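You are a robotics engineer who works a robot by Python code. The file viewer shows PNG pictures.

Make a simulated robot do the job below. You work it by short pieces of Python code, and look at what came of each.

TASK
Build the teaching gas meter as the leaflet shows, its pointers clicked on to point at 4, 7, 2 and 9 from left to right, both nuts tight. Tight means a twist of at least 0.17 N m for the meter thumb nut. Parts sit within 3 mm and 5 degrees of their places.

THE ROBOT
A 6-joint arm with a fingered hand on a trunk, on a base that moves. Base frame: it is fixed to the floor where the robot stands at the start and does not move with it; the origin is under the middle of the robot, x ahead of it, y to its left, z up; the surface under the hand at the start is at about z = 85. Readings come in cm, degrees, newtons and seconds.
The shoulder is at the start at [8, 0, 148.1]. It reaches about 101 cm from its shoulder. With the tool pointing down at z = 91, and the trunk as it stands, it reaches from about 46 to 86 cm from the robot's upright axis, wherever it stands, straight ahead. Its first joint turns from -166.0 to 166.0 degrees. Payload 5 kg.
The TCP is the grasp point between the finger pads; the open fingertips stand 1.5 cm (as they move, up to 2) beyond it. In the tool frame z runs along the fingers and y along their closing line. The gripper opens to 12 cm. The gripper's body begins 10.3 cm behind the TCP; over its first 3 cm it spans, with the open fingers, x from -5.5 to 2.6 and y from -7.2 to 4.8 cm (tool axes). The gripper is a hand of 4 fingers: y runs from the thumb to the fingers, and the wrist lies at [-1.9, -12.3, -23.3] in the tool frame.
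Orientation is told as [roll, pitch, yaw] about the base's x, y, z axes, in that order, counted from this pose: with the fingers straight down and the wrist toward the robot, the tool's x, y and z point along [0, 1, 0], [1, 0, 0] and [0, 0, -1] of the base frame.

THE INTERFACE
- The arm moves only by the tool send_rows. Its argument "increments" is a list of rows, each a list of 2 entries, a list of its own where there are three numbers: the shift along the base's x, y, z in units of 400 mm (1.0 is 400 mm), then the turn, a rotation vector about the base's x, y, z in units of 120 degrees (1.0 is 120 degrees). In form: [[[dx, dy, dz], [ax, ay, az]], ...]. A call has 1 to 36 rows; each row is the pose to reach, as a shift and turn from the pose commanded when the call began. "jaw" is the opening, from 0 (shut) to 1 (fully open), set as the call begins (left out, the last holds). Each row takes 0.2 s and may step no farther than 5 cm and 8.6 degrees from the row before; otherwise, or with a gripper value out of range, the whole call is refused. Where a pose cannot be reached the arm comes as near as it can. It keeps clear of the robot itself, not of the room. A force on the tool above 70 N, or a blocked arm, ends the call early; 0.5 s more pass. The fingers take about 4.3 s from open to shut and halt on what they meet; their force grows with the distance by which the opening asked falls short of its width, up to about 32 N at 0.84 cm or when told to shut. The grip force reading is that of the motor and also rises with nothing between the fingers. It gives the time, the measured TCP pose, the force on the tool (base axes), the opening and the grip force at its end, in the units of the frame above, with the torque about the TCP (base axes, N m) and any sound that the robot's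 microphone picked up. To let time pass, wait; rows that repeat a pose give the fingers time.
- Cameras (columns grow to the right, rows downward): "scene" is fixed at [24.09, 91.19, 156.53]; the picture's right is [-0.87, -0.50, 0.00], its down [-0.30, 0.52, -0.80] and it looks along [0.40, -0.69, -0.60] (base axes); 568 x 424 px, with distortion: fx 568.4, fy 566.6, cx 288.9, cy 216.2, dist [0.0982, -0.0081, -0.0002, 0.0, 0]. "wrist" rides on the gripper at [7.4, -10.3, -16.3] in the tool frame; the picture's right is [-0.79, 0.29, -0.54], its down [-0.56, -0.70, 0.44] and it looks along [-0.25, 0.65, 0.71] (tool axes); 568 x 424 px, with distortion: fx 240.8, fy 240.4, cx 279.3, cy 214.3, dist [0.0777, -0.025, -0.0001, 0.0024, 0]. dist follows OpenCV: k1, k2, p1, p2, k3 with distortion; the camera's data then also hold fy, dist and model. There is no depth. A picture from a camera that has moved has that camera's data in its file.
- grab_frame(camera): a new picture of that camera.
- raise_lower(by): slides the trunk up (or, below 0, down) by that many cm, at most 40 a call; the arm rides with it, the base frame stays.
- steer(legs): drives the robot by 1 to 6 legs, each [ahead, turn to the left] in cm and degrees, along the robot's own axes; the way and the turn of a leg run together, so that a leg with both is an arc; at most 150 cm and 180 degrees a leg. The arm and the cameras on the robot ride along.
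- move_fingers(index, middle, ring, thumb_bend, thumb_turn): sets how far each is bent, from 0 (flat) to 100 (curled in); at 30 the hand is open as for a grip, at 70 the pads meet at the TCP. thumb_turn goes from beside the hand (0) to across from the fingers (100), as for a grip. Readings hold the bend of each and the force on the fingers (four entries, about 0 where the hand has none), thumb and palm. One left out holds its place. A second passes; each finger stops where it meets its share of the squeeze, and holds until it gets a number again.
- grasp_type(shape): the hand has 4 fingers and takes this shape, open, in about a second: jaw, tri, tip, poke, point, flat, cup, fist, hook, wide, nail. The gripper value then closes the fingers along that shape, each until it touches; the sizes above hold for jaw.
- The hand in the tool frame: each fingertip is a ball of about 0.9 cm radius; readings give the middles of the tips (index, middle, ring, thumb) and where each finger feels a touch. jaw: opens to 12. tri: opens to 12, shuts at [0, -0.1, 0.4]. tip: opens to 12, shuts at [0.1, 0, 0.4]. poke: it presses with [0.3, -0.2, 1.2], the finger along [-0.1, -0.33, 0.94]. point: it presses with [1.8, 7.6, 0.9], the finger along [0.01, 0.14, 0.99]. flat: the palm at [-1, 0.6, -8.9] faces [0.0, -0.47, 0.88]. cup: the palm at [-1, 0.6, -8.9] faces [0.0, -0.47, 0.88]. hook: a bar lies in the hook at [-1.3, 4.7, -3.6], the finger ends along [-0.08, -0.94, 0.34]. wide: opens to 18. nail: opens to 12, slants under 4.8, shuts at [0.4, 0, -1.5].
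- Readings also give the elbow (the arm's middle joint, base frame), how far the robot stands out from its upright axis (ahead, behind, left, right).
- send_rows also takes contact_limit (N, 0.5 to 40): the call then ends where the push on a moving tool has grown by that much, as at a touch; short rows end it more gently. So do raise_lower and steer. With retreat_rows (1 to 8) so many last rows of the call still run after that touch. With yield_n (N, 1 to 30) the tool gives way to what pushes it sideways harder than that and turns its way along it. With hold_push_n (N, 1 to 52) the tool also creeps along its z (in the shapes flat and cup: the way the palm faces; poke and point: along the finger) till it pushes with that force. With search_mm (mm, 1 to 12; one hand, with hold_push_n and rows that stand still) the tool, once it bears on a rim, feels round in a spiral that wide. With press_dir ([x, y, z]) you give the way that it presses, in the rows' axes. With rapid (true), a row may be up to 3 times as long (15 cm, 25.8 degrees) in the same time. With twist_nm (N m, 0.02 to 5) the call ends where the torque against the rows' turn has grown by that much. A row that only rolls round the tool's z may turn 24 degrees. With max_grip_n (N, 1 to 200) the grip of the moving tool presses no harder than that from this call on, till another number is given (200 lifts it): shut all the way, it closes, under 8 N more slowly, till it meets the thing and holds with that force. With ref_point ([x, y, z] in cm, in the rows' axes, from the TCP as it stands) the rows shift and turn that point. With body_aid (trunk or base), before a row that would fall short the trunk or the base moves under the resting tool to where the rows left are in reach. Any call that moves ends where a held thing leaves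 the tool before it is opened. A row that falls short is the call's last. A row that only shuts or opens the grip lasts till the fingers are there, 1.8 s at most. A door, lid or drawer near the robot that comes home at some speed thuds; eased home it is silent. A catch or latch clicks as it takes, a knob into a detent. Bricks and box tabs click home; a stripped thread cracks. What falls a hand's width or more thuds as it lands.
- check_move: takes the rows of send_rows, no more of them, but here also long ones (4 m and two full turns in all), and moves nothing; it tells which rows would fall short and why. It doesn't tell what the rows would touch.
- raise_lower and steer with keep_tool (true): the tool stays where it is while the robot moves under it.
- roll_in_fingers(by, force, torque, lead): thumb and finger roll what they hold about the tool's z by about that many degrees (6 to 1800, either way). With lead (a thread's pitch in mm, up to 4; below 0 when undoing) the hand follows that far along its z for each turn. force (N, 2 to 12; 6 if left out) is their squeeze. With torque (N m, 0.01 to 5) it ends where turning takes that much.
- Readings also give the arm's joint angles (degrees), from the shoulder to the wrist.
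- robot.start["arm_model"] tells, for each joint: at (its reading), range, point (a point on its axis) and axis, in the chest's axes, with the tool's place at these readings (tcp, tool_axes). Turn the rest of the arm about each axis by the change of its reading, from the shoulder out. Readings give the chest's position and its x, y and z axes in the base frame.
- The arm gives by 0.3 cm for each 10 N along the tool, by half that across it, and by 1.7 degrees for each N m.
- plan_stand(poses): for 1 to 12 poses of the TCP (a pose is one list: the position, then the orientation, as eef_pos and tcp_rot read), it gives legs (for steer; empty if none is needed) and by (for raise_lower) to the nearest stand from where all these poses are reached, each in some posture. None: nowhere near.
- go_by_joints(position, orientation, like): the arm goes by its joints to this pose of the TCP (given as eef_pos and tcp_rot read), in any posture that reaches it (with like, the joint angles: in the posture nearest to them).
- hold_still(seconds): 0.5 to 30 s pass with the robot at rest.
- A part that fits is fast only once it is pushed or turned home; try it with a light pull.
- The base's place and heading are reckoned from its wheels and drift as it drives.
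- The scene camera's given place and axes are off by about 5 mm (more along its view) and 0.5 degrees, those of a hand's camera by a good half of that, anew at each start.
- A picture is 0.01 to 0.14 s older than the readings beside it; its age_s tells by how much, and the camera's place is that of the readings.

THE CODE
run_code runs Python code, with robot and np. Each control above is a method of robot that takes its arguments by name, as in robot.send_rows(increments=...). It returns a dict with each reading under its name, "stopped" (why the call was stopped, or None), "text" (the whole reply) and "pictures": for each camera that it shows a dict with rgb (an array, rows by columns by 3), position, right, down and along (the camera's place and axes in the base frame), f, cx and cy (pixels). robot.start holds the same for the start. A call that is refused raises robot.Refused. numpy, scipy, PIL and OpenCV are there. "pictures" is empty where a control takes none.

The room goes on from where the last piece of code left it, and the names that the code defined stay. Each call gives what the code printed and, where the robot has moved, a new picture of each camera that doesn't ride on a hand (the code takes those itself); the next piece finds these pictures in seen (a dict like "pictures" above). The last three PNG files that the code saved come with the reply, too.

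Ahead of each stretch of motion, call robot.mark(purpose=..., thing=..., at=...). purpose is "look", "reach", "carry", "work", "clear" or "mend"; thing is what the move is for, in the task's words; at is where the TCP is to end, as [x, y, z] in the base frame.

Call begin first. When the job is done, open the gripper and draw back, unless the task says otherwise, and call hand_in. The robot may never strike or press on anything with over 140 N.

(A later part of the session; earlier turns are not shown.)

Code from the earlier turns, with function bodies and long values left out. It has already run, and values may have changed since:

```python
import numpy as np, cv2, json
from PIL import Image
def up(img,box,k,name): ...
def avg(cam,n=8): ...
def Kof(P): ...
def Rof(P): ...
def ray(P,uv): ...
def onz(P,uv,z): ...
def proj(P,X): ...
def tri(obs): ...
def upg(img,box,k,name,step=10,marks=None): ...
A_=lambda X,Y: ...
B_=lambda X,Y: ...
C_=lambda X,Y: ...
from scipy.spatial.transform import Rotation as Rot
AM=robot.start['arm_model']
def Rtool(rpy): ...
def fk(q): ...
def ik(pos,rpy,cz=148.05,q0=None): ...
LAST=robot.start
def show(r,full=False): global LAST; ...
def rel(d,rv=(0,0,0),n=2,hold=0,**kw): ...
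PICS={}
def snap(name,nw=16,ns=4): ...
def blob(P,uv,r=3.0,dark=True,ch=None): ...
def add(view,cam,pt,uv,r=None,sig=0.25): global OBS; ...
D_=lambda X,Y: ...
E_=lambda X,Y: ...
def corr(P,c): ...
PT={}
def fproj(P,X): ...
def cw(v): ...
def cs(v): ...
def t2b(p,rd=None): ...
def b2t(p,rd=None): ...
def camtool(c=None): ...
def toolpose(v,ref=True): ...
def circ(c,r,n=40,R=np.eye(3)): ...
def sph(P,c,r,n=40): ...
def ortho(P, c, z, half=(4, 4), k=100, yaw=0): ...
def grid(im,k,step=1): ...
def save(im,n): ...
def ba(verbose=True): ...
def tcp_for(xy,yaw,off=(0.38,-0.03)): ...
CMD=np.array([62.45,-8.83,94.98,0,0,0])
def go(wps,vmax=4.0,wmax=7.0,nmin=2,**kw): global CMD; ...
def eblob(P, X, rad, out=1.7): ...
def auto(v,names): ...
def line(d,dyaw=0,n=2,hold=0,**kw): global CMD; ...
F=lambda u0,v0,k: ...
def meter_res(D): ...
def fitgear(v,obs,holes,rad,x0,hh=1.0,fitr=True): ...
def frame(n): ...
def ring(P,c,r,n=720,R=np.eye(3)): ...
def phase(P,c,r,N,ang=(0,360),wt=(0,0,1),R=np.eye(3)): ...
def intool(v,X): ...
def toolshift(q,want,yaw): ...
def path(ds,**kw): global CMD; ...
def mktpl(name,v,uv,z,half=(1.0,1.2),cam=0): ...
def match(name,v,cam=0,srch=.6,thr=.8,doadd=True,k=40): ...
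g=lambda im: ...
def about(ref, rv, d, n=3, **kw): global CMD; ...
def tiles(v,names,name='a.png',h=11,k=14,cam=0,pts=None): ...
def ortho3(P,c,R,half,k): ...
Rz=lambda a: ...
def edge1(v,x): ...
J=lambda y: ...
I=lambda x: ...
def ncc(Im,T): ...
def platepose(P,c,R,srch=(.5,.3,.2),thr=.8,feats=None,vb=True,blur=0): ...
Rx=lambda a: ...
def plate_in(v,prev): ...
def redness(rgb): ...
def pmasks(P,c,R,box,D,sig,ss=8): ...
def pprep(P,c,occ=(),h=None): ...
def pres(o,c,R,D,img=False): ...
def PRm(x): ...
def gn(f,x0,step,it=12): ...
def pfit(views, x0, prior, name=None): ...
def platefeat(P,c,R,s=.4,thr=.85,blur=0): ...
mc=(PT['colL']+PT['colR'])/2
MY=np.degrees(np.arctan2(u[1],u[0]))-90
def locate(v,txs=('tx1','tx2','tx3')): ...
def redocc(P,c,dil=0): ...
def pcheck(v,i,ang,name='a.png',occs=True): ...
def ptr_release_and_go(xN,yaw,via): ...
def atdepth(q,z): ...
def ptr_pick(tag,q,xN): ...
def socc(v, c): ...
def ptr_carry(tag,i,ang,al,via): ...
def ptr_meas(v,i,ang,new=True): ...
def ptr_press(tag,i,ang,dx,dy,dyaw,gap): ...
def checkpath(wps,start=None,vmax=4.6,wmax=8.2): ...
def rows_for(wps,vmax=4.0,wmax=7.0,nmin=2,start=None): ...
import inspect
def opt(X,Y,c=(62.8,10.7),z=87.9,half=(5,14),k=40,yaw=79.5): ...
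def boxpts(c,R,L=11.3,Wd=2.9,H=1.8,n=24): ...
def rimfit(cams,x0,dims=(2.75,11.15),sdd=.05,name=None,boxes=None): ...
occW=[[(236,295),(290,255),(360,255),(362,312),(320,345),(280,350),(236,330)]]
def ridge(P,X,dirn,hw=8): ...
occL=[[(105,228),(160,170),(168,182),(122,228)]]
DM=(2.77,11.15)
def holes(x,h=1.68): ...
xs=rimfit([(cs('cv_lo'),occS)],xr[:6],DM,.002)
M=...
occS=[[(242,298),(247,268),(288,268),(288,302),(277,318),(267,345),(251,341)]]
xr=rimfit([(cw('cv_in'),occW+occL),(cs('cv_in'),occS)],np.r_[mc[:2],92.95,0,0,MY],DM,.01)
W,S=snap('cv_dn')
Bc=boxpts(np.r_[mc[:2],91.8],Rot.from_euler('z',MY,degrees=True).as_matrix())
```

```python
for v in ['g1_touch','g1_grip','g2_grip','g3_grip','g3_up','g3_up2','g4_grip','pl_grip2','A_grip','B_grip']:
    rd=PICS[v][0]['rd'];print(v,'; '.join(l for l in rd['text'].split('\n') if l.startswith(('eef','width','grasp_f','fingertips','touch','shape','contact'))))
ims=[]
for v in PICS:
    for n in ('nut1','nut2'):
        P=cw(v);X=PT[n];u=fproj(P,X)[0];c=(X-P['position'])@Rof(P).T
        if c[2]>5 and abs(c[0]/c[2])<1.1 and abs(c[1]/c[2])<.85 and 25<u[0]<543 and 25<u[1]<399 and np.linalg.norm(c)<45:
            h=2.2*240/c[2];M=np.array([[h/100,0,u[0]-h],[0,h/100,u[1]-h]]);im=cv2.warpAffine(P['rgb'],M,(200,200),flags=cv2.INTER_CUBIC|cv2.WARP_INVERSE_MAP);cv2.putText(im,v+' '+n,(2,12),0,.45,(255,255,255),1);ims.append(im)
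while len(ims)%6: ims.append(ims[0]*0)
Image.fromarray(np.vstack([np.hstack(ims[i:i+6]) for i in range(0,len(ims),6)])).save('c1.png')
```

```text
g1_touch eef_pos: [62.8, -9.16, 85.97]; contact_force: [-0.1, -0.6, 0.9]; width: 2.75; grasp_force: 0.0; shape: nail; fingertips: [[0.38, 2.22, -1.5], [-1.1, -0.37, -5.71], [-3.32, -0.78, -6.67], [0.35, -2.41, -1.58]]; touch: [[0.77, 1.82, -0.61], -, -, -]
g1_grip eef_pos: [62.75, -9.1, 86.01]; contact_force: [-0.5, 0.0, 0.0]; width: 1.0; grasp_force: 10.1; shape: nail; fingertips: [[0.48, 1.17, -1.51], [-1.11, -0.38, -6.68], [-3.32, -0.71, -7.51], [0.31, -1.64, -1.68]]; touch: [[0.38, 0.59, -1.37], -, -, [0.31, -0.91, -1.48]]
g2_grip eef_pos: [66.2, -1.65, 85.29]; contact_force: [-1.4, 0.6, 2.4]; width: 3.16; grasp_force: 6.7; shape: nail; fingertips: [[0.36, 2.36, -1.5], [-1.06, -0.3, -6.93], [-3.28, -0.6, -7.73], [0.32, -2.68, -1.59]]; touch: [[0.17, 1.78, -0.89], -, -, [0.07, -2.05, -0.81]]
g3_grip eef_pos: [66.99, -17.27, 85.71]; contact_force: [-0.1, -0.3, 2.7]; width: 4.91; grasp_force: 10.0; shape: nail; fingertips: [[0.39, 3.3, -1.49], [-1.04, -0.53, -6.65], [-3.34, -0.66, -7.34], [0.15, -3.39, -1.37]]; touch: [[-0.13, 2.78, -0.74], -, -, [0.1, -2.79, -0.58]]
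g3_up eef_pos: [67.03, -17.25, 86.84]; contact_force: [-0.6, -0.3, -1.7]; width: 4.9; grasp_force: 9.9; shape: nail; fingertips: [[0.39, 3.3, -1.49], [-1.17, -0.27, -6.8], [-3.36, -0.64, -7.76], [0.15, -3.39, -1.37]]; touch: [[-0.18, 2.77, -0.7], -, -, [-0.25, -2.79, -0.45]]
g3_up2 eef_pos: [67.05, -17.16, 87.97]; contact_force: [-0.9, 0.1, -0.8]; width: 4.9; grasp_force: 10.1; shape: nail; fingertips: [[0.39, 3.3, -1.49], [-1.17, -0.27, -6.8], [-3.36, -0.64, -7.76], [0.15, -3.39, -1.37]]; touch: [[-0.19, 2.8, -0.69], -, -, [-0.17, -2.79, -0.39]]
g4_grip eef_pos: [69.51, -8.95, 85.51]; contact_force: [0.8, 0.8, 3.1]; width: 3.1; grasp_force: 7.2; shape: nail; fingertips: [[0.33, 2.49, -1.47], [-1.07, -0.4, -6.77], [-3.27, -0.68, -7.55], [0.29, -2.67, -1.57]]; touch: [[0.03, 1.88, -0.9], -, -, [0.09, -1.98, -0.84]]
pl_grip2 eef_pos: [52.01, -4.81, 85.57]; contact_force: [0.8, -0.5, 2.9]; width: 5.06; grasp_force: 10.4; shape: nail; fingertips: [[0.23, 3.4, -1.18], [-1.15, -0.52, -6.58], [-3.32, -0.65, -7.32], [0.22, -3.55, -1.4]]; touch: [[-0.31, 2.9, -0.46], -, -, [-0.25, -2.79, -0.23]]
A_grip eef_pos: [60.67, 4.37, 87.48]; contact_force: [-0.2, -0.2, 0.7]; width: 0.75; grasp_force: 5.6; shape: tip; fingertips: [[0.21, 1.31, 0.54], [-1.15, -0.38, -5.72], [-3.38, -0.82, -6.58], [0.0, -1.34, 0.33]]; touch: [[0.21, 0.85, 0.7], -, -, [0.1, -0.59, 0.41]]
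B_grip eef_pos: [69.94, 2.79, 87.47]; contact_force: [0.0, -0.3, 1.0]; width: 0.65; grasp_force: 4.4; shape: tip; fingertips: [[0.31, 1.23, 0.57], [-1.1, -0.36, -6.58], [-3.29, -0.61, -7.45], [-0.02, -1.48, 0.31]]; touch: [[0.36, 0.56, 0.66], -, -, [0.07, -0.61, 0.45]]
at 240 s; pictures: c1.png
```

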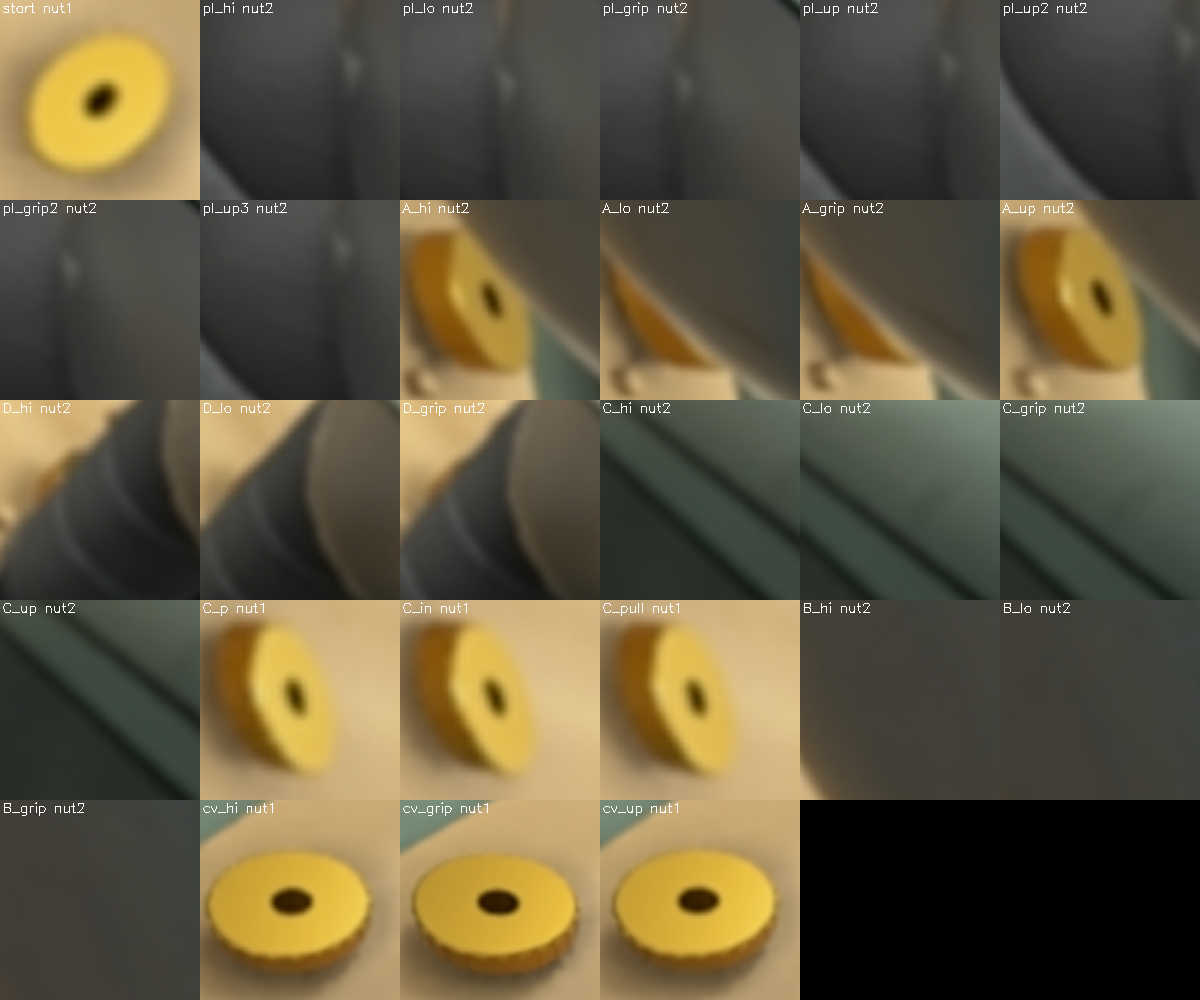

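```python
robot.mark(purpose='clear',thing='clear cover',at=[58.7,44.26,98.6])
r=path([[0,0,0,0]]*2,jaw=7.4/12)
r=go([[58.7,44.26,98.6,CMD[5]]],vmax=2.5)
W,S=snap('cv_clear')
xy=tcp_for(PT['nut1'],30,(0.07,-0.03))
robot.mark(purpose='reach',thing='first thumb nut',at=[round(xy[0],2),round(xy[1],2),87.6])
r=show(robot.grasp_type(shape='tip'))
wp=[[52.5,27,98,15],[xy[0],xy[1],90.3,30]]
checkpath(wp)
r=go(wp,jaw=4.0/12,max_grip_n=7)
W,S=snap('n1_hi')
print(eblob(cw('n1_hi'),PT['nut1'],.27),eblob(cs('n1_hi'),PT['nut1'],.27),PT['nut1'],toolpose('n1_hi')[0])
upg(W['rgb'],(160,180,360,340),6,'c1.png',20)
upg(S['rgb'],(340,210,440,290),10,'c2.png',20)
a=ortho(cs('n1_hi'),mc,91.9,(4.5,13),45,yaw=MY);b=ortho(cw('cv_clear'),mc,91.9,(4.5,13),45,yaw=MY)
Image.fromarray(np.vstack([a,b])).save('c3.png')
```

```text
t: 241.3; eef_pos: [58.75, 44.26, 93.65]; tcp_rot: [-0.2, -0.1, -2.4]; contact_force: [0.2, -0.6, -0.6]; mean force: [-0.01, 0.02, 0.31]; ft_torque: [0.0, -0.02, 0.0]; width: 7.48; grasp_force: 0.0; bend: [45.0, 45.0, 95.0, 45.0, 100.0]; finger forces: [0.0, 0.0, 0.0, 0.1, 0.0, 0.1]; fingertips: [[1.21, 4.57, 0.55], [-1.09, 4.58, 0.59], [-3.32, -0.84, -6.66], [0.06, -4.85, 0.46]]; joints allow a turn about the tool's z of: [60.0, -120.0] | stopped: None
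cmd [58.7  44.26 93.69  0.    0.   -2.44] meas-cmd [ 0.05 -0.   -0.04 -0.2  -0.1   0.04]
t: 242.1; eef_pos: [58.83, 44.22, 98.6]; tcp_rot: [-0.2, 0.0, -2.5]; contact_force: [-0.4, 0.0, -0.1]; ft_torque: [0.03, -0.01, 0.01]; width: 7.48; grasp_force: 0.2; bend: [45.0, 45.0, 95.0, 45.0, 99.0]; finger forces: [0.1, 0.0, 0.0, 0.0, 0.0, 0.1]; fingertips: [[1.21, 4.57, 0.55], [-1.09, 4.58, 0.59], [-3.33, -0.8, -6.64], [0.06, -4.85, 0.46]]; joints allow a turn about the tool's z of: [70.0, -130.0] | stopped: None
cmd [58.7  44.26 98.6   0.    0.   -2.44] meas-cmd [ 0.13 -0.04  0.   -0.2   0.   -0.06]
t: 243.0; eef_pos: [58.83, 44.22, 98.62]; tcp_rot: [-0.2, 0.1, -2.5]; contact_force: [-0.3, -0.1, -0.6]; ft_torque: [0.02, 0.01, 0.02]; width: 11.62; grasp_force: 0.1; bend: [31.0, 90.0, 95.0, 28.0, 97.0]; finger forces: [0.0, 0.0, 0.0, 0.1, 0.1, 0.1]; fingertips: [[0.1, 6.67, 0.39], [-1.27, -0.45, -5.04], [-3.33, -0.8, -6.64], [0.0, -7.02, 0.16]] | stopped: None
12 rows; max step 4.2 3.9 joint margin -2.0 leaflet 15.2
t: 246.0; eef_pos: [48.33, 10.84, 90.27]; tcp_rot: [-0.1, 0.0, 30.0]; contact_force: [-0.2, -1.1, -0.3]; ft_torque: [0.0, 0.01, 0.0]; width: 3.99; grasp_force: 0.0; bend: [56.0, 93.0, 95.0, 57.0, 100.0]; finger forces: [0.0, 0.0, 0.0, 0.0, 0.1, 0.0]; fingertips: [[0.03, 2.89, 0.53], [-1.11, -0.34, -5.58], [-3.32, -0.75, -6.54], [0.0, -3.01, 0.44]]; joints allow a turn about the tool's z of: [100.0, -70.0] | stopped: None
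cmd [48.32 10.79 90.3   0.    0.   30.  ] meas-cmd [ 0.01  0.05 -0.03 -0.1   0.    0.  ]
[48.23088439 10.70759666 87.33025968] [48.27037428 10.73552884 87.33025968] [48.26470097 10.74322371 87.33025968] [48.18358946 10.80470944 90.38132921]
c1.png u=159.50+X/6, v=179.50+Y/6
c2.png u=339.50+X/10, v=209.50+Y/10
at 246 s; pictures: scene, c1.png, c2.png, c3.png
```

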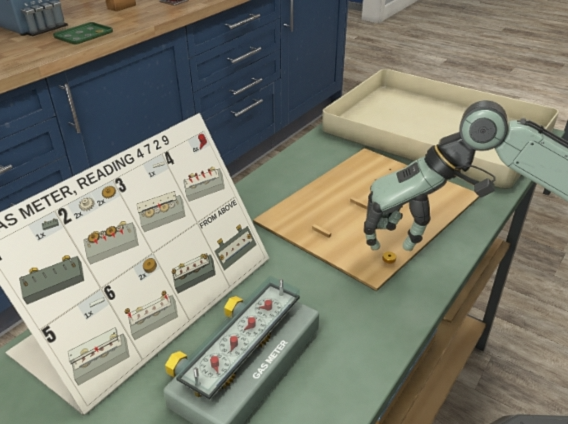

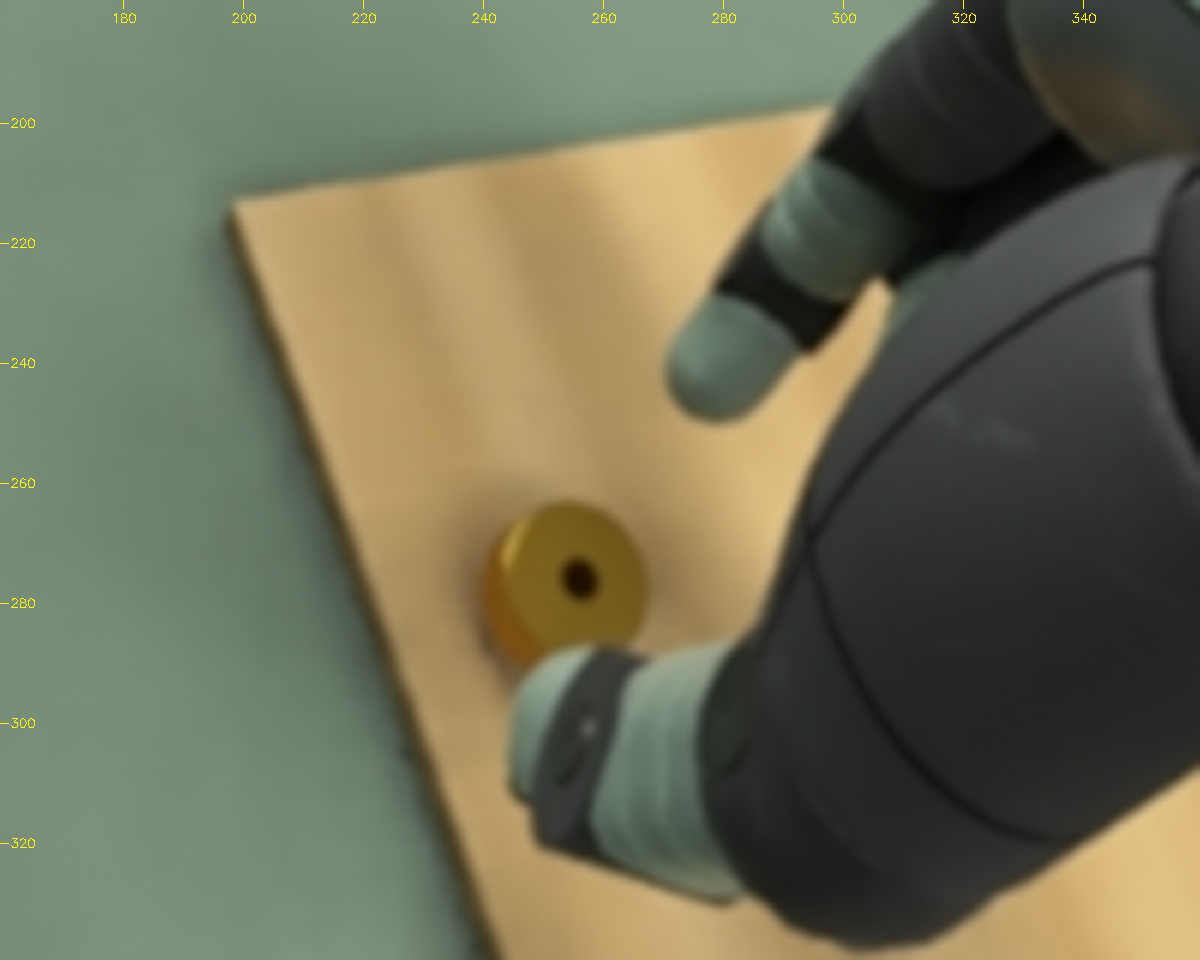

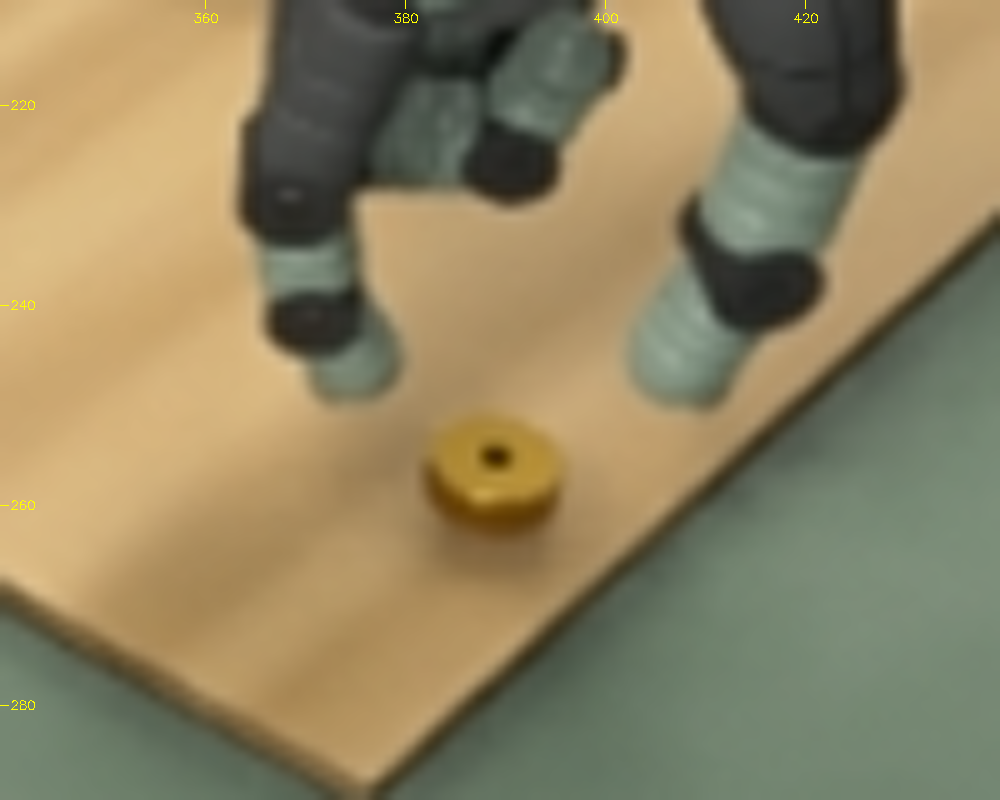

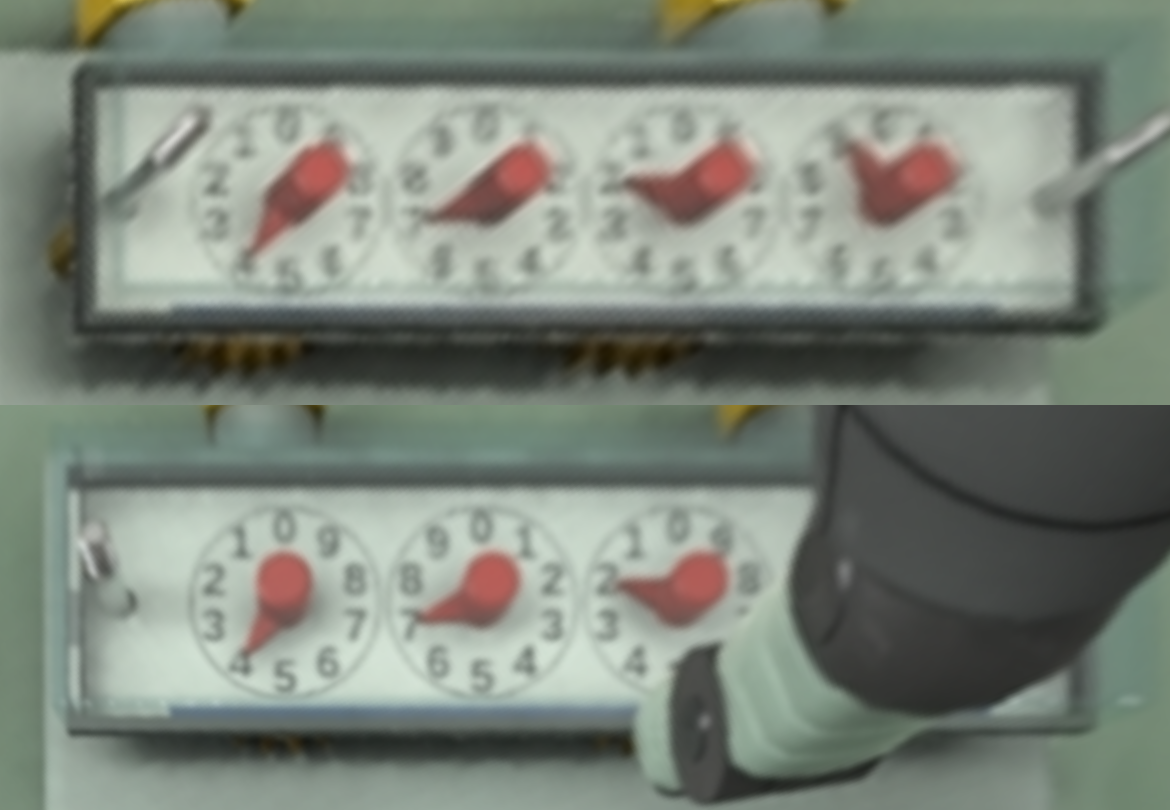

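```python
print([l for l in LAST['text'].split('\n') if l.startswith(('chest','joint angles','trunk'))])
X=eblob(cw('n1_hi'),PT['nut1'],.27);q=intool('n1_hi',X);print(q,atdepth(q,90.3-87.33))
im=np.hstack([grid(ortho(cw(v),eblob(cw(v),PT['nut1'],.27),87.33,(2,2),130),130) for v in ('n1_hi','cv_grip')]);save(im,'c1.png')
print(AM['range'])
for p_,y_ in (((48.3,10.8,87.5),30),((48.3,10.8,92),30),((52.5,27,98),15),((52.5,27,98),30),((50,18,95),22),((54,22,97),30),((59,54.5,98),30),((59,54.5,95),30),((59,54.5,95),45),((59,54.5,95),0),((59,54.5,95),-20)):
    q_,e,m=ik(p_,[0,0,y_]);print(p_,y_,q_.round(0),round(e,2),round(m))
```

```text
['joint angles: [-5.6, -8.5, 0.0, 120.7, 14.5, -78.0, -23.0]', 'trunk travel left (down, up): [-73.0, 11.0]', 'chest position: [-0.09, -0.04, 145.09]', 'chest axes: [[1.0, 0.0, 0.0002], [0.0, 1.0, 0.0001], [-0.0002, -0.0001, 1.0]]']
[-0.10512248 -0.01781588  3.05111862] [-0.0754623  -0.05938432  2.97      ]
[[-164.0, 164.0], [-66.0, 124.0], [0.0, 0.0], [2.0, 147.0], [-164.0, 164.0], [-115.0, 115.0], [-172.0, 172.0]]
(48.3, 10.8, 87.5) 30 [   0.   12.    0.   92.   38. -113.  -97.] 0.0 2
(48.3, 10.8, 92) 30 [   0.   13.    0.   98.   40. -119.  -92.] 0.0 -4
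(52.5, 27, 98) 15 [ -18.   21.    0.   98.   37. -105.  -62.] 0.0 10
(52.5, 27, 98) 30 [ -18.   25.    0.   91.   40. -112.  -75.] 0.0 3
(50, 18, 95) 22 [  -8.   15.    0.  101.   40. -113.  -76.] 0.0 2
(54, 22, 97) 30 [ -12.   25.    0.   90.   40. -114.  -80.] 0.0 1
(59, 54.5, 98) 30 [-38.  66.   0.  12.  37. -69. -83.] 0.3 10
(59, 54.5, 95) 30 [-38.  64.   0.  12.  38. -66. -84.] 1.08 10
(59, 54.5, 95) 45 [-38.  65.   0.  12.  38. -73. -96.] 3.38 10
(59, 54.5, 95) 0 [-40.  45.   0.  50.  24. -67. -44.] 0.0 48
(59, 54.5, 95) -20 [-43.  40.   0.  60.  11. -64. -18.] 0.0 51
at 246 s; pictures: c1.png
```

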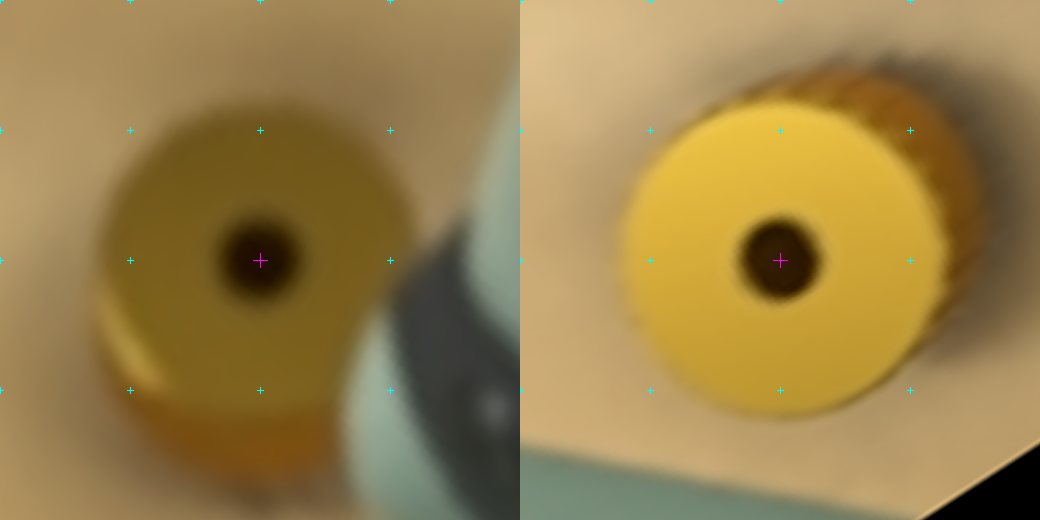

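```python
import types,dis
def gl_(code):
    s={i.argval for i in dis.get_instructions(code) if i.opname=='LOAD_GLOBAL'}
    for c_ in code.co_consts:
        if isinstance(c_,types.CodeType): s|=gl_(c_)
    return s
G_=globals()
for n_,f_ in list(G_.items()):
    if isinstance(f_,types.FunctionType) and f_.__globals__ is G_:
        u_=[x for x in gl_(f_.__code__) if x in G_ and not callable(G_[x]) and not isinstance(G_[x],types.ModuleType) and x not in('robot','PICS','PT','CAL','CMD','LAST')]
        if u_: print(n_,u_)
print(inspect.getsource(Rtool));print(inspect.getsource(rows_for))
```

```text
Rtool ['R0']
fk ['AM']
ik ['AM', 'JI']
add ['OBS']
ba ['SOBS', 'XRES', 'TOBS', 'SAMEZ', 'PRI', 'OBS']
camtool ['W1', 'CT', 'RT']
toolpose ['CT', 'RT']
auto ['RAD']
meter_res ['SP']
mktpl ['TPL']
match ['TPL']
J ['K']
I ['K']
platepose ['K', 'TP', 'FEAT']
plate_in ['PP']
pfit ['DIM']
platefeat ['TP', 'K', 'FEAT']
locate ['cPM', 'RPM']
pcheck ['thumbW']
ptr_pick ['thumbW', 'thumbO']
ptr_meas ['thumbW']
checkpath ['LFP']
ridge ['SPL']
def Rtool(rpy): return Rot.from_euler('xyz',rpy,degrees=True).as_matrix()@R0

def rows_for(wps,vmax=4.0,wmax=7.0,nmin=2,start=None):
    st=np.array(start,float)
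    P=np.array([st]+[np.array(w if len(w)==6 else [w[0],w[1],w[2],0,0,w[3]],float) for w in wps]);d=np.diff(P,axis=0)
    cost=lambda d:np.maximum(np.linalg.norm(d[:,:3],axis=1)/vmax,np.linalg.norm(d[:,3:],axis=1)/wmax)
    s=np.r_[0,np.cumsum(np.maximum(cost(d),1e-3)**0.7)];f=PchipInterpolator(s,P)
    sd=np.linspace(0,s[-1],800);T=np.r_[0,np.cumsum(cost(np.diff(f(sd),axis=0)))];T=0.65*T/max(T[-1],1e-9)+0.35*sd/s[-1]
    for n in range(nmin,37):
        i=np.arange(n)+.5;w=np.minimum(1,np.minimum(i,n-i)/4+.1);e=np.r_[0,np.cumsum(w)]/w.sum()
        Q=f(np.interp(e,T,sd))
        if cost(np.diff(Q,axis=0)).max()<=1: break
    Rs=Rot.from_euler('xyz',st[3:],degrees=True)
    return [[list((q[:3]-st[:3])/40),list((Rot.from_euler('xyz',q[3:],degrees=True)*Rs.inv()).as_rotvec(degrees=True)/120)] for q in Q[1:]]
at 246 s; pictures: none, as the robot has not moved
```

```python
R0=np.array([[0,1,0],[1,0,0],[0,0,-1.]]).T
for p_,y_ in (((48.32,10.79,90.3),30),((48.3,10.8,87.5),30),((52.5,27,98),30),((50,18,95),30),((59,54.5,98),30),((59,54.5,95),30),((59,54.5,95),45),((59,54.5,95),70),((59,54.5,95),0),((59,54.5,95),-10)):
    q_,e,m=ik(p_,[0,0,y_]);print(p_,y_,q_.round(0),round(e,2),round(m))
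```

```text
(48.32, 10.79, 90.3) 30 [ -6.  -8.   0. 121.  15. -78. -23.] 0.0 26
(48.3, 10.8, 87.5) 30 [ -6.  -9.   0. 117.  15. -74. -24.] 0.0 30
(52.5, 27, 98) 30 [-29.   8.   0. 116.   1. -87.  -1.] 0.0 28
(50, 18, 95) 30 [-17.  -2.   0. 122.   8. -84. -11.] 0.0 25
(59, 54.5, 98) 30 [-48.  39.   0.  67. -12. -70.  19.] 0.0 45
(59, 54.5, 95) 30 [-48.  38.   0.  63. -12. -66.  20.] 0.0 49
(59, 54.5, 95) 45 [-45.  38.   0.  63.  -0. -64.   1.] 0.0 51
(59, 54.5, 95) 70 [-41.  42.   0.  55.  19. -66. -32.] 0.0 49
(59, 54.5, 95) 0 [-54.  44.   0.  52. -30. -74.  56.] 0.0 41
(59, 54.5, 95) -10 [-55.  48.   0.  45. -34. -77.  68.] 0.0 38
at 246 s; pictures: none, as the robot has not moved
```

```python
d_=toolshift([-0.09,-0.03],[0.04,-0.05],30)
r=go([[CMD[0]+d_[0],CMD[1]+d_[1],88.6,30],[CMD[0]+d_[0],CMD[1]+d_[1],87.55,30]],vmax=.7,contact_limit=2.5)
W,S=snap('n1_lo')
X=eblob(cw('n1_lo'),PT['nut1'],.3);q=intool('n1_lo',X);print(X,q,atdepth(q,r['eef_pos'][2]-87.33),toolpose('n1_lo')[0])
upg(W['rgb'],(200,180,360,320),7,'c1.png',20)
upg(S['rgb'],(350,220,430,280),12,'c2.png',20)
```

```text
t: 248.0; eef_pos: [48.45, 10.67, 87.52]; tcp_rot: [-0.4, -0.1, 29.9]; contact_force: [1.2, 0.6, 0.7]; ft_torque: [-0.01, 0.0, -0.02]; width: 3.99; grasp_force: 0.0; bend: [56.0, 93.0, 95.0, 57.0, 100.0]; finger forces: [0.3, 0.0, 0.1, 0.0, 0.0, 0.0]; fingertips: [[0.03, 2.89, 0.53], [-1.11, -0.34, -5.58], [-3.32, -0.75, -6.54], [0.0, -3.01, 0.44]]; touch: [[0.38, 3.17, 1.64], -, -, -]; joints allow a turn about the tool's z of: [100.0, -80.0] | stopped: None
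cmd [48.4  10.69 87.55  0.    0.   30.  ] meas-cmd [ 0.05 -0.02 -0.03 -0.4  -0.1  -0.1 ]
[48.30659534 10.76365508 87.33025968] [ 0.04835697 -0.10122907  0.24313711] [ 0.07057195 -0.13278328  0.19      ] [48.41742372 10.77239294 87.57386201]
c1.png u=199.50+X/7, v=179.50+Y/7
c2.png u=349.50+X/12, v=219.50+Y/12
at 248 s; pictures: scene, c1.png, c2.png
```

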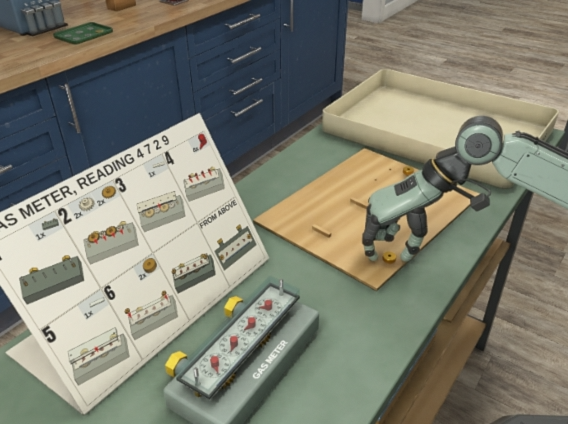

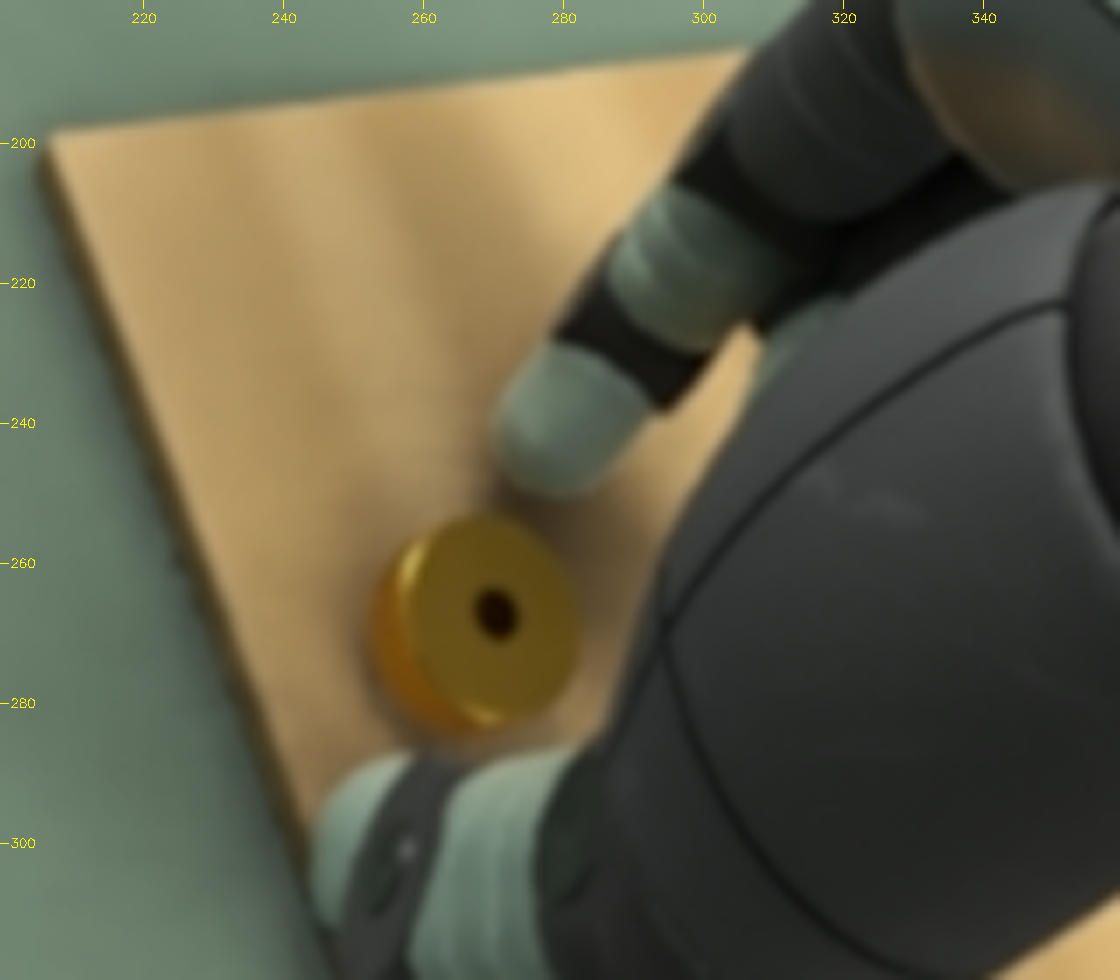

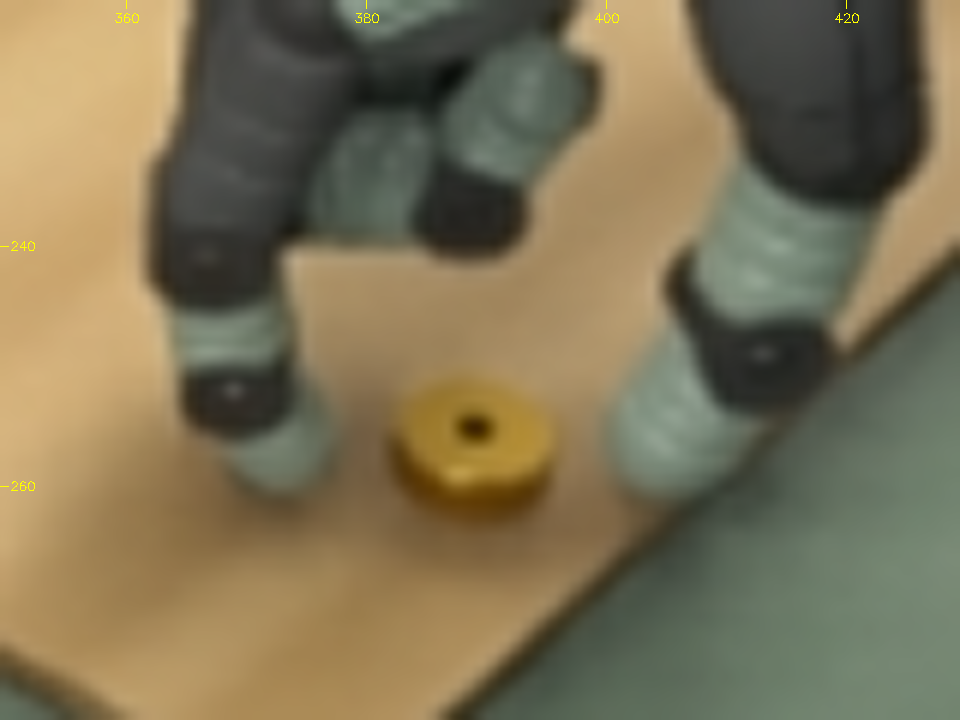

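```python
r=path([[0,0,0.02,0]]*3,jaw=0,max_grip_n=7)
W,S=snap('n1_grip')
X=eblob(cw('n1_grip'),PT['nut1'],.3);q=intool('n1_grip',X);print(X,q,atdepth(q,.23),toolpose('n1_grip')[0])
upg(W['rgb'],(200,180,360,320),7,'c1.png',20)
upg(S['rgb'],(350,220,430,280),12,'c2.png',20)
```

```text
t: 250.1; eef_pos: [48.44, 10.67, 87.52]; tcp_rot: [-0.4, -0.1, 29.9]; contact_force: [-0.5, 0.6, -1.0]; mean force: [-0.04, -0.25, 0.04]; ft_torque: [0.01, 0.0, -0.02]; width: 2.25; grasp_force: 7.0; bend: [62.0, 99.0, 100.0, 63.0, 100.0]; finger forces: [6.3, 0.1, 0.0, 0.0, 6.3, 0.1]; fingertips: [[0.08, 1.91, 0.38], [-1.14, -0.49, -6.55], [-3.34, -0.67, -7.53], [0.02, -1.87, 0.32]]; touch: [[0.18, 1.33, 0.42], -, -, [-0.16, -1.15, 0.38]]; joints allow a turn about the tool's z of: [100.0, -80.0] | stopped: None
cmd [48.4  10.69 87.57  0.    0.   30.  ] meas-cmd [ 0.04 -0.02 -0.05 -0.4  -0.1  -0.1 ]
[48.45350216 10.77419741 87.33025968] [-0.01374937  0.03789355  0.23061698] [-0.01348893  0.03752174  0.23      ] [48.41289839 10.76737466 87.5607243 ]
c1.png u=199.50+X/7, v=179.50+Y/7
c2.png u=349.50+X/12, v=219.50+Y/12
at 250 s; pictures: scene, c1.png, c2.png
```

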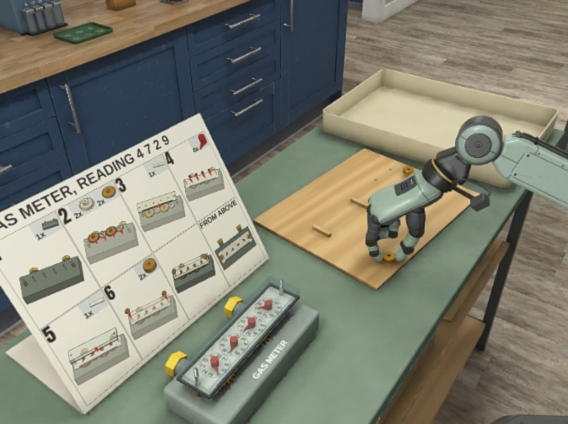

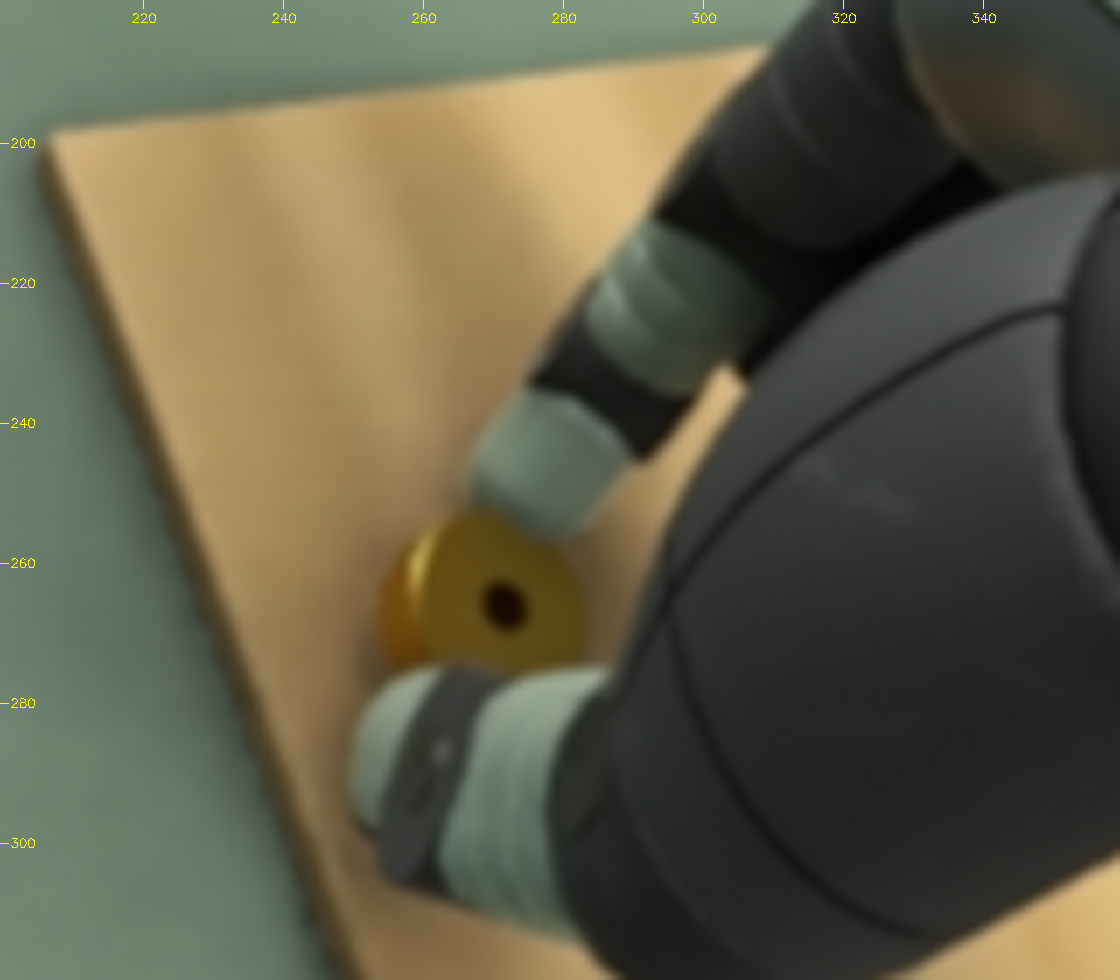

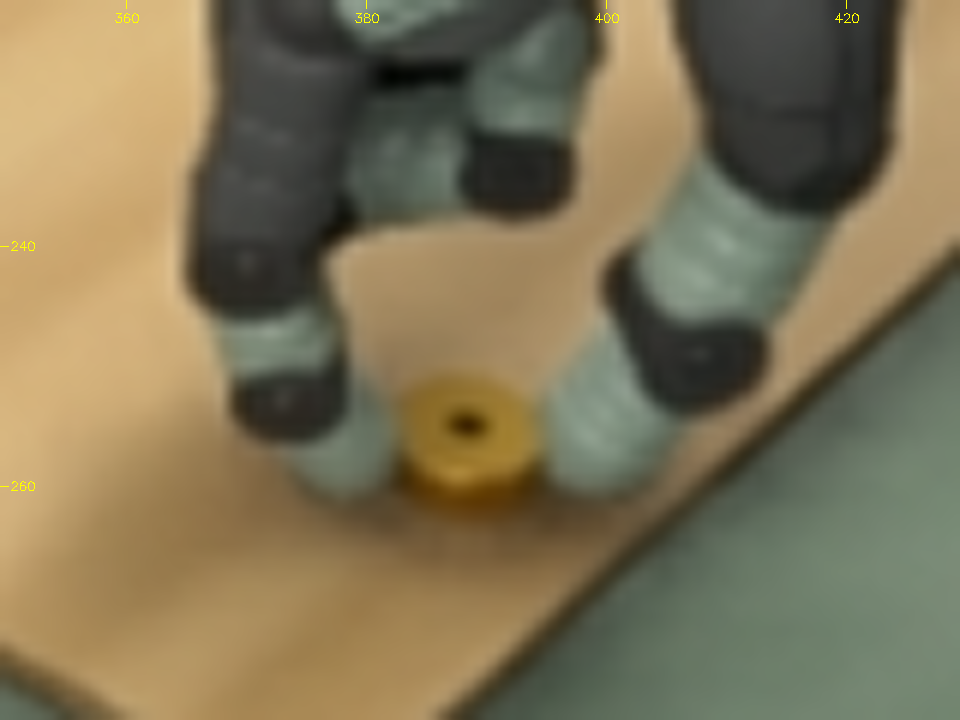

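```python
robot.mark(purpose='carry',thing='first thumb nut',at=[round(PT['studL'][0],2),round(PT['studL'][1],2),96.3])
r=go([[CMD[0],CMD[1],89.2,30]],vmax=.8)
W,S=snap('n1_up')
def nuthole(v,z=.23):
    p_,R_=toolpose(v);X_=eblob(cw(v),p_+R_@[0,0,z],.3);return fproj(cw(v),X_)[0],intool(v,X_),X_
print(nuthole('n1_grip'),nuthole('n1_up'))
upg(W['rgb'],(200,180,360,320),7,'c1.png',20)
upg(S['rgb'],(350,215,430,275),12,'c2.png',20)
checkpath([[50.5,20,97,30],[56,40,100,30],[59,54.5,97.2,30]])
```

```text
t: 251.2; eef_pos: [48.44, 10.73, 89.25]; tcp_rot: [-0.4, -0.1, 29.9]; contact_force: [-0.5, -0.6, 0.0]; ft_torque: [0.0, 0.03, 0.0]; width: 2.25; grasp_force: 6.8; bend: [62.0, 100.0, 100.0, 64.0, 100.0]; finger forces: [6.0, 0.1, 0.0, 0.0, 5.9, 0.1]; fingertips: [[0.08, 1.91, 0.38], [-1.1, -0.32, -6.92], [-3.32, -0.49, -7.7], [0.02, -1.87, 0.32]]; touch: [[0.16, 1.36, 0.43], -, -, [-0.12, -1.2, 0.18]]; joints allow a turn about the tool's z of: [100.0, -80.0] | stopped: None
cmd [48.4  10.69 89.2   0.    0.   30.  ] meas-cmd [ 0.04  0.04  0.05 -0.4  -0.1  -0.1 ]
(array([271.70848471, 266.13497873]), array([-0.01355071,  0.03760443,  0.23014911]), array([48.45315063, 10.77422557, 87.33072615])) (array([271.70985203, 266.09224603]), array([-0.01230107,  0.04106693,  0.23009972]), array([48.35282677, 10.60409975, 88.88664777]))
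c1.png u=199.50+X/7, v=179.50+Y/7
c2.png u=349.50+X/12, v=214.50+Y/12
15 rows; max step 4.3 0.0 joint margin 23.0 leaflet 13.8
at 251 s; pictures: scene, c1.png, c2.png
```

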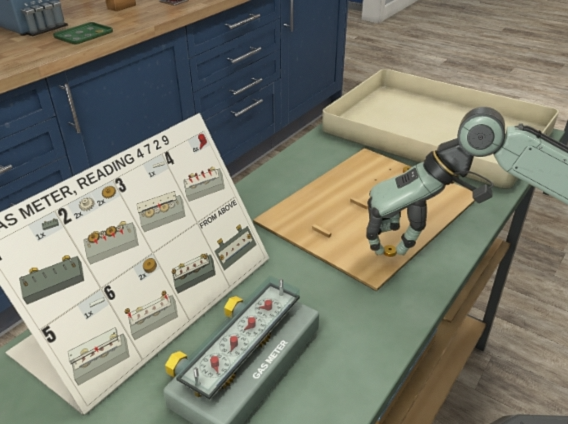

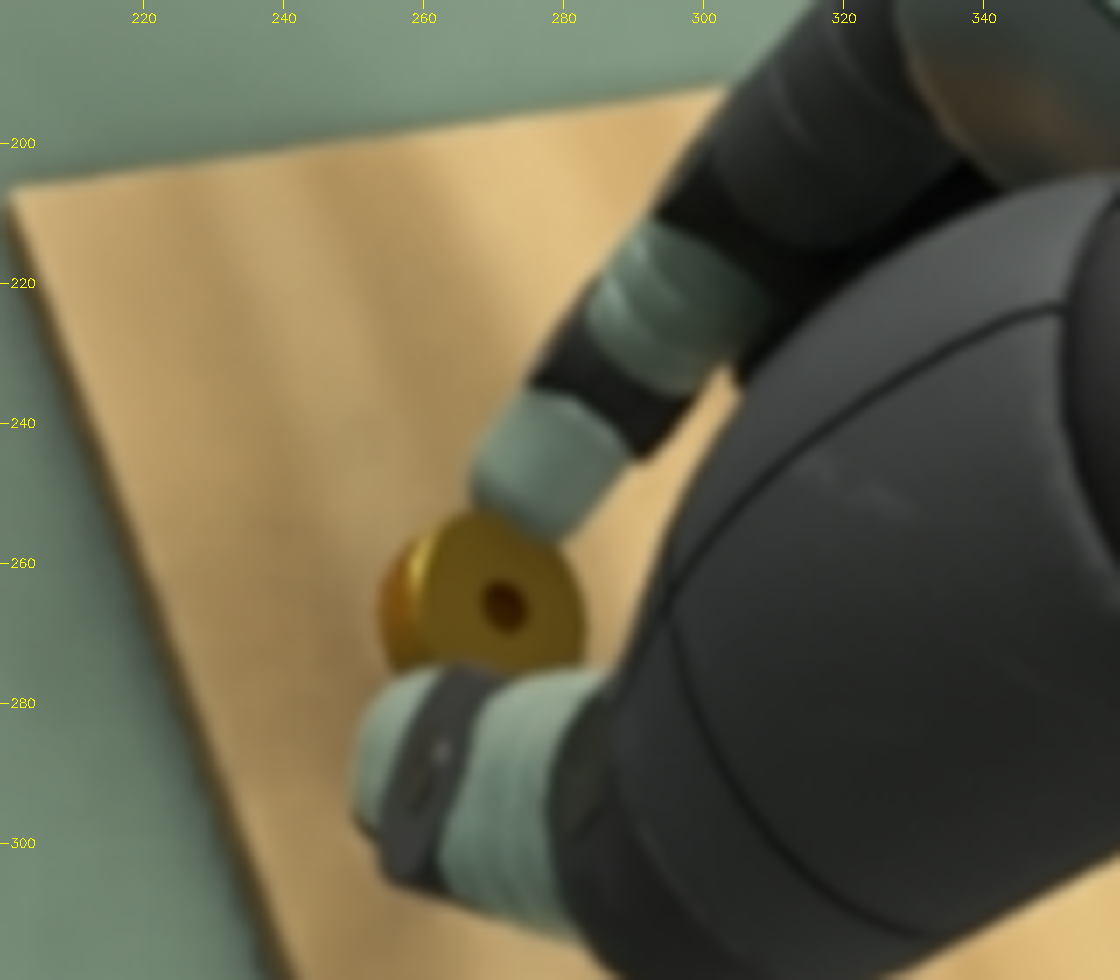

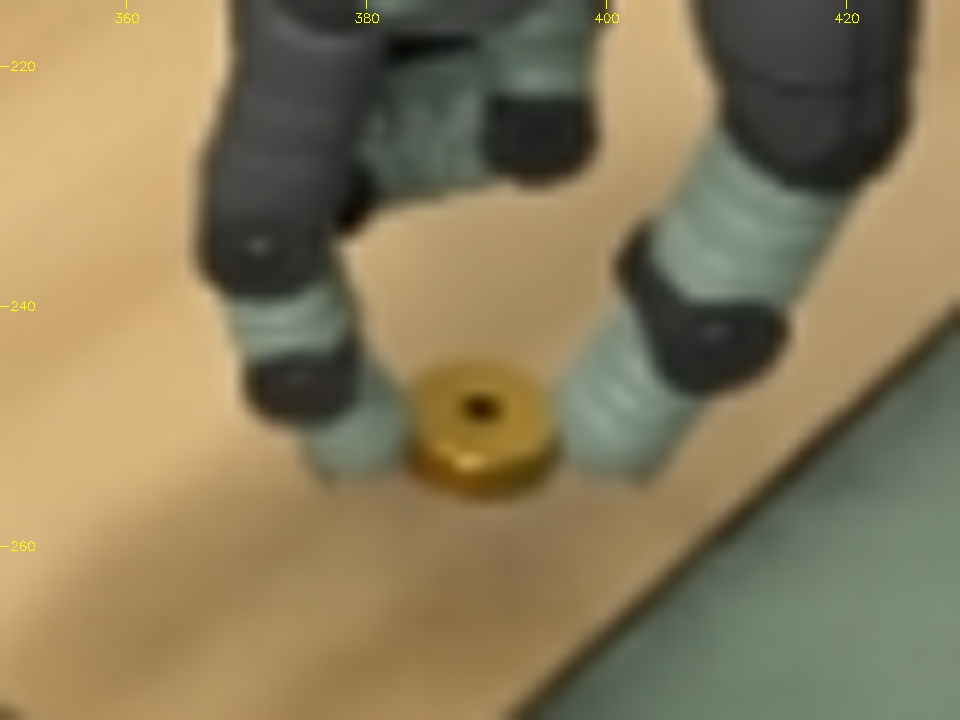

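```python
xy=tcp_for(PT['studL'],30,(-0.01,0.04))
r=go([[50.5,20,96.5,30],[55.5,41,99.5,30],[xy[0]-.3,xy[1]-1.2,98.6,30],[xy[0],xy[1],97.1,30]],vmax=3.4)
W,S=snap('n1_p')
locate('n1_p')
uv,q,X=nuthole('n1_p');print(uv,q,X,X-PT['studL'])
Xs=eblob(cs('n1_p'),X,.3);print(Xs-PT['studL'],tri([(cw('n1_p'),uv),(cs('n1_p'),fproj(cs('n1_p'),Xs)[0])]))
Mk=np.array([PT['studL']+[0,0,z] for z in (-1.3,0,.6,1.85)])
upg(W['rgb'],(180,180,400,380),5,'c1.png',20,marks=fproj(cw('n1_p'),Mk))
upg(S['rgb'],(150,320,250,410),10,'c2.png',20,marks=fproj(cs('n1_p'),Mk))
```

```text
t: 255.5; eef_pos: [58.97, 54.45, 96.9]; tcp_rot: [0.0, 0.1, 29.9]; contact_force: [-0.4, -0.1, -0.5]; ft_torque: [0.03, 0.0, -0.02]; width: 2.25; grasp_force: 6.6; bend: [62.0, 100.0, 100.0, 64.0, 100.0]; finger forces: [6.1, 0.0, 0.1, 0.0, 5.9, 0.1]; fingertips: [[0.08, 1.91, 0.38], [-1.1, -0.32, -6.92], [-3.32, -0.49, -7.7], [0.02, -1.87, 0.32]]; touch: [[0.15, 1.26, 0.42], -, -, [-0.12, -1.2, 0.38]]; joints allow a turn about the tool's z of: [50.0, -70.0] | stopped: None
cmd [58.94 54.49 97.1   0.    0.   30.  ] meas-cmd [ 0.03 -0.04 -0.2   0.    0.1  -0.1 ]
tx1 [-0.02  0.03] 0.94; tx2 no 0.15; tx3 no 0.0; 
loc n1_p 2 3 [ 0.03 -0.01 -0.02  0.01 -0.02  0.  ] res 0.02 tcp [58.88 54.52 97.03]
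[271.86927839 266.27696666] [-0.03149701  0.03445593  0.22994199] [58.92784516 54.50867431 96.80145347] [-0.05344134  0.00753567  1.88872636]
[-0.03577094  0.03118898  1.88872636] (array([58.97027057, 54.50425376, 96.75080886]), [array([ 0., -0.]), array([0., 0.])])
c1.png u=179.50+X/5, v=179.50+Y/5
c2.png u=149.50+X/10, v=319.50+Y/10
at 255 s; pictures: scene, c1.png, c2.png
```

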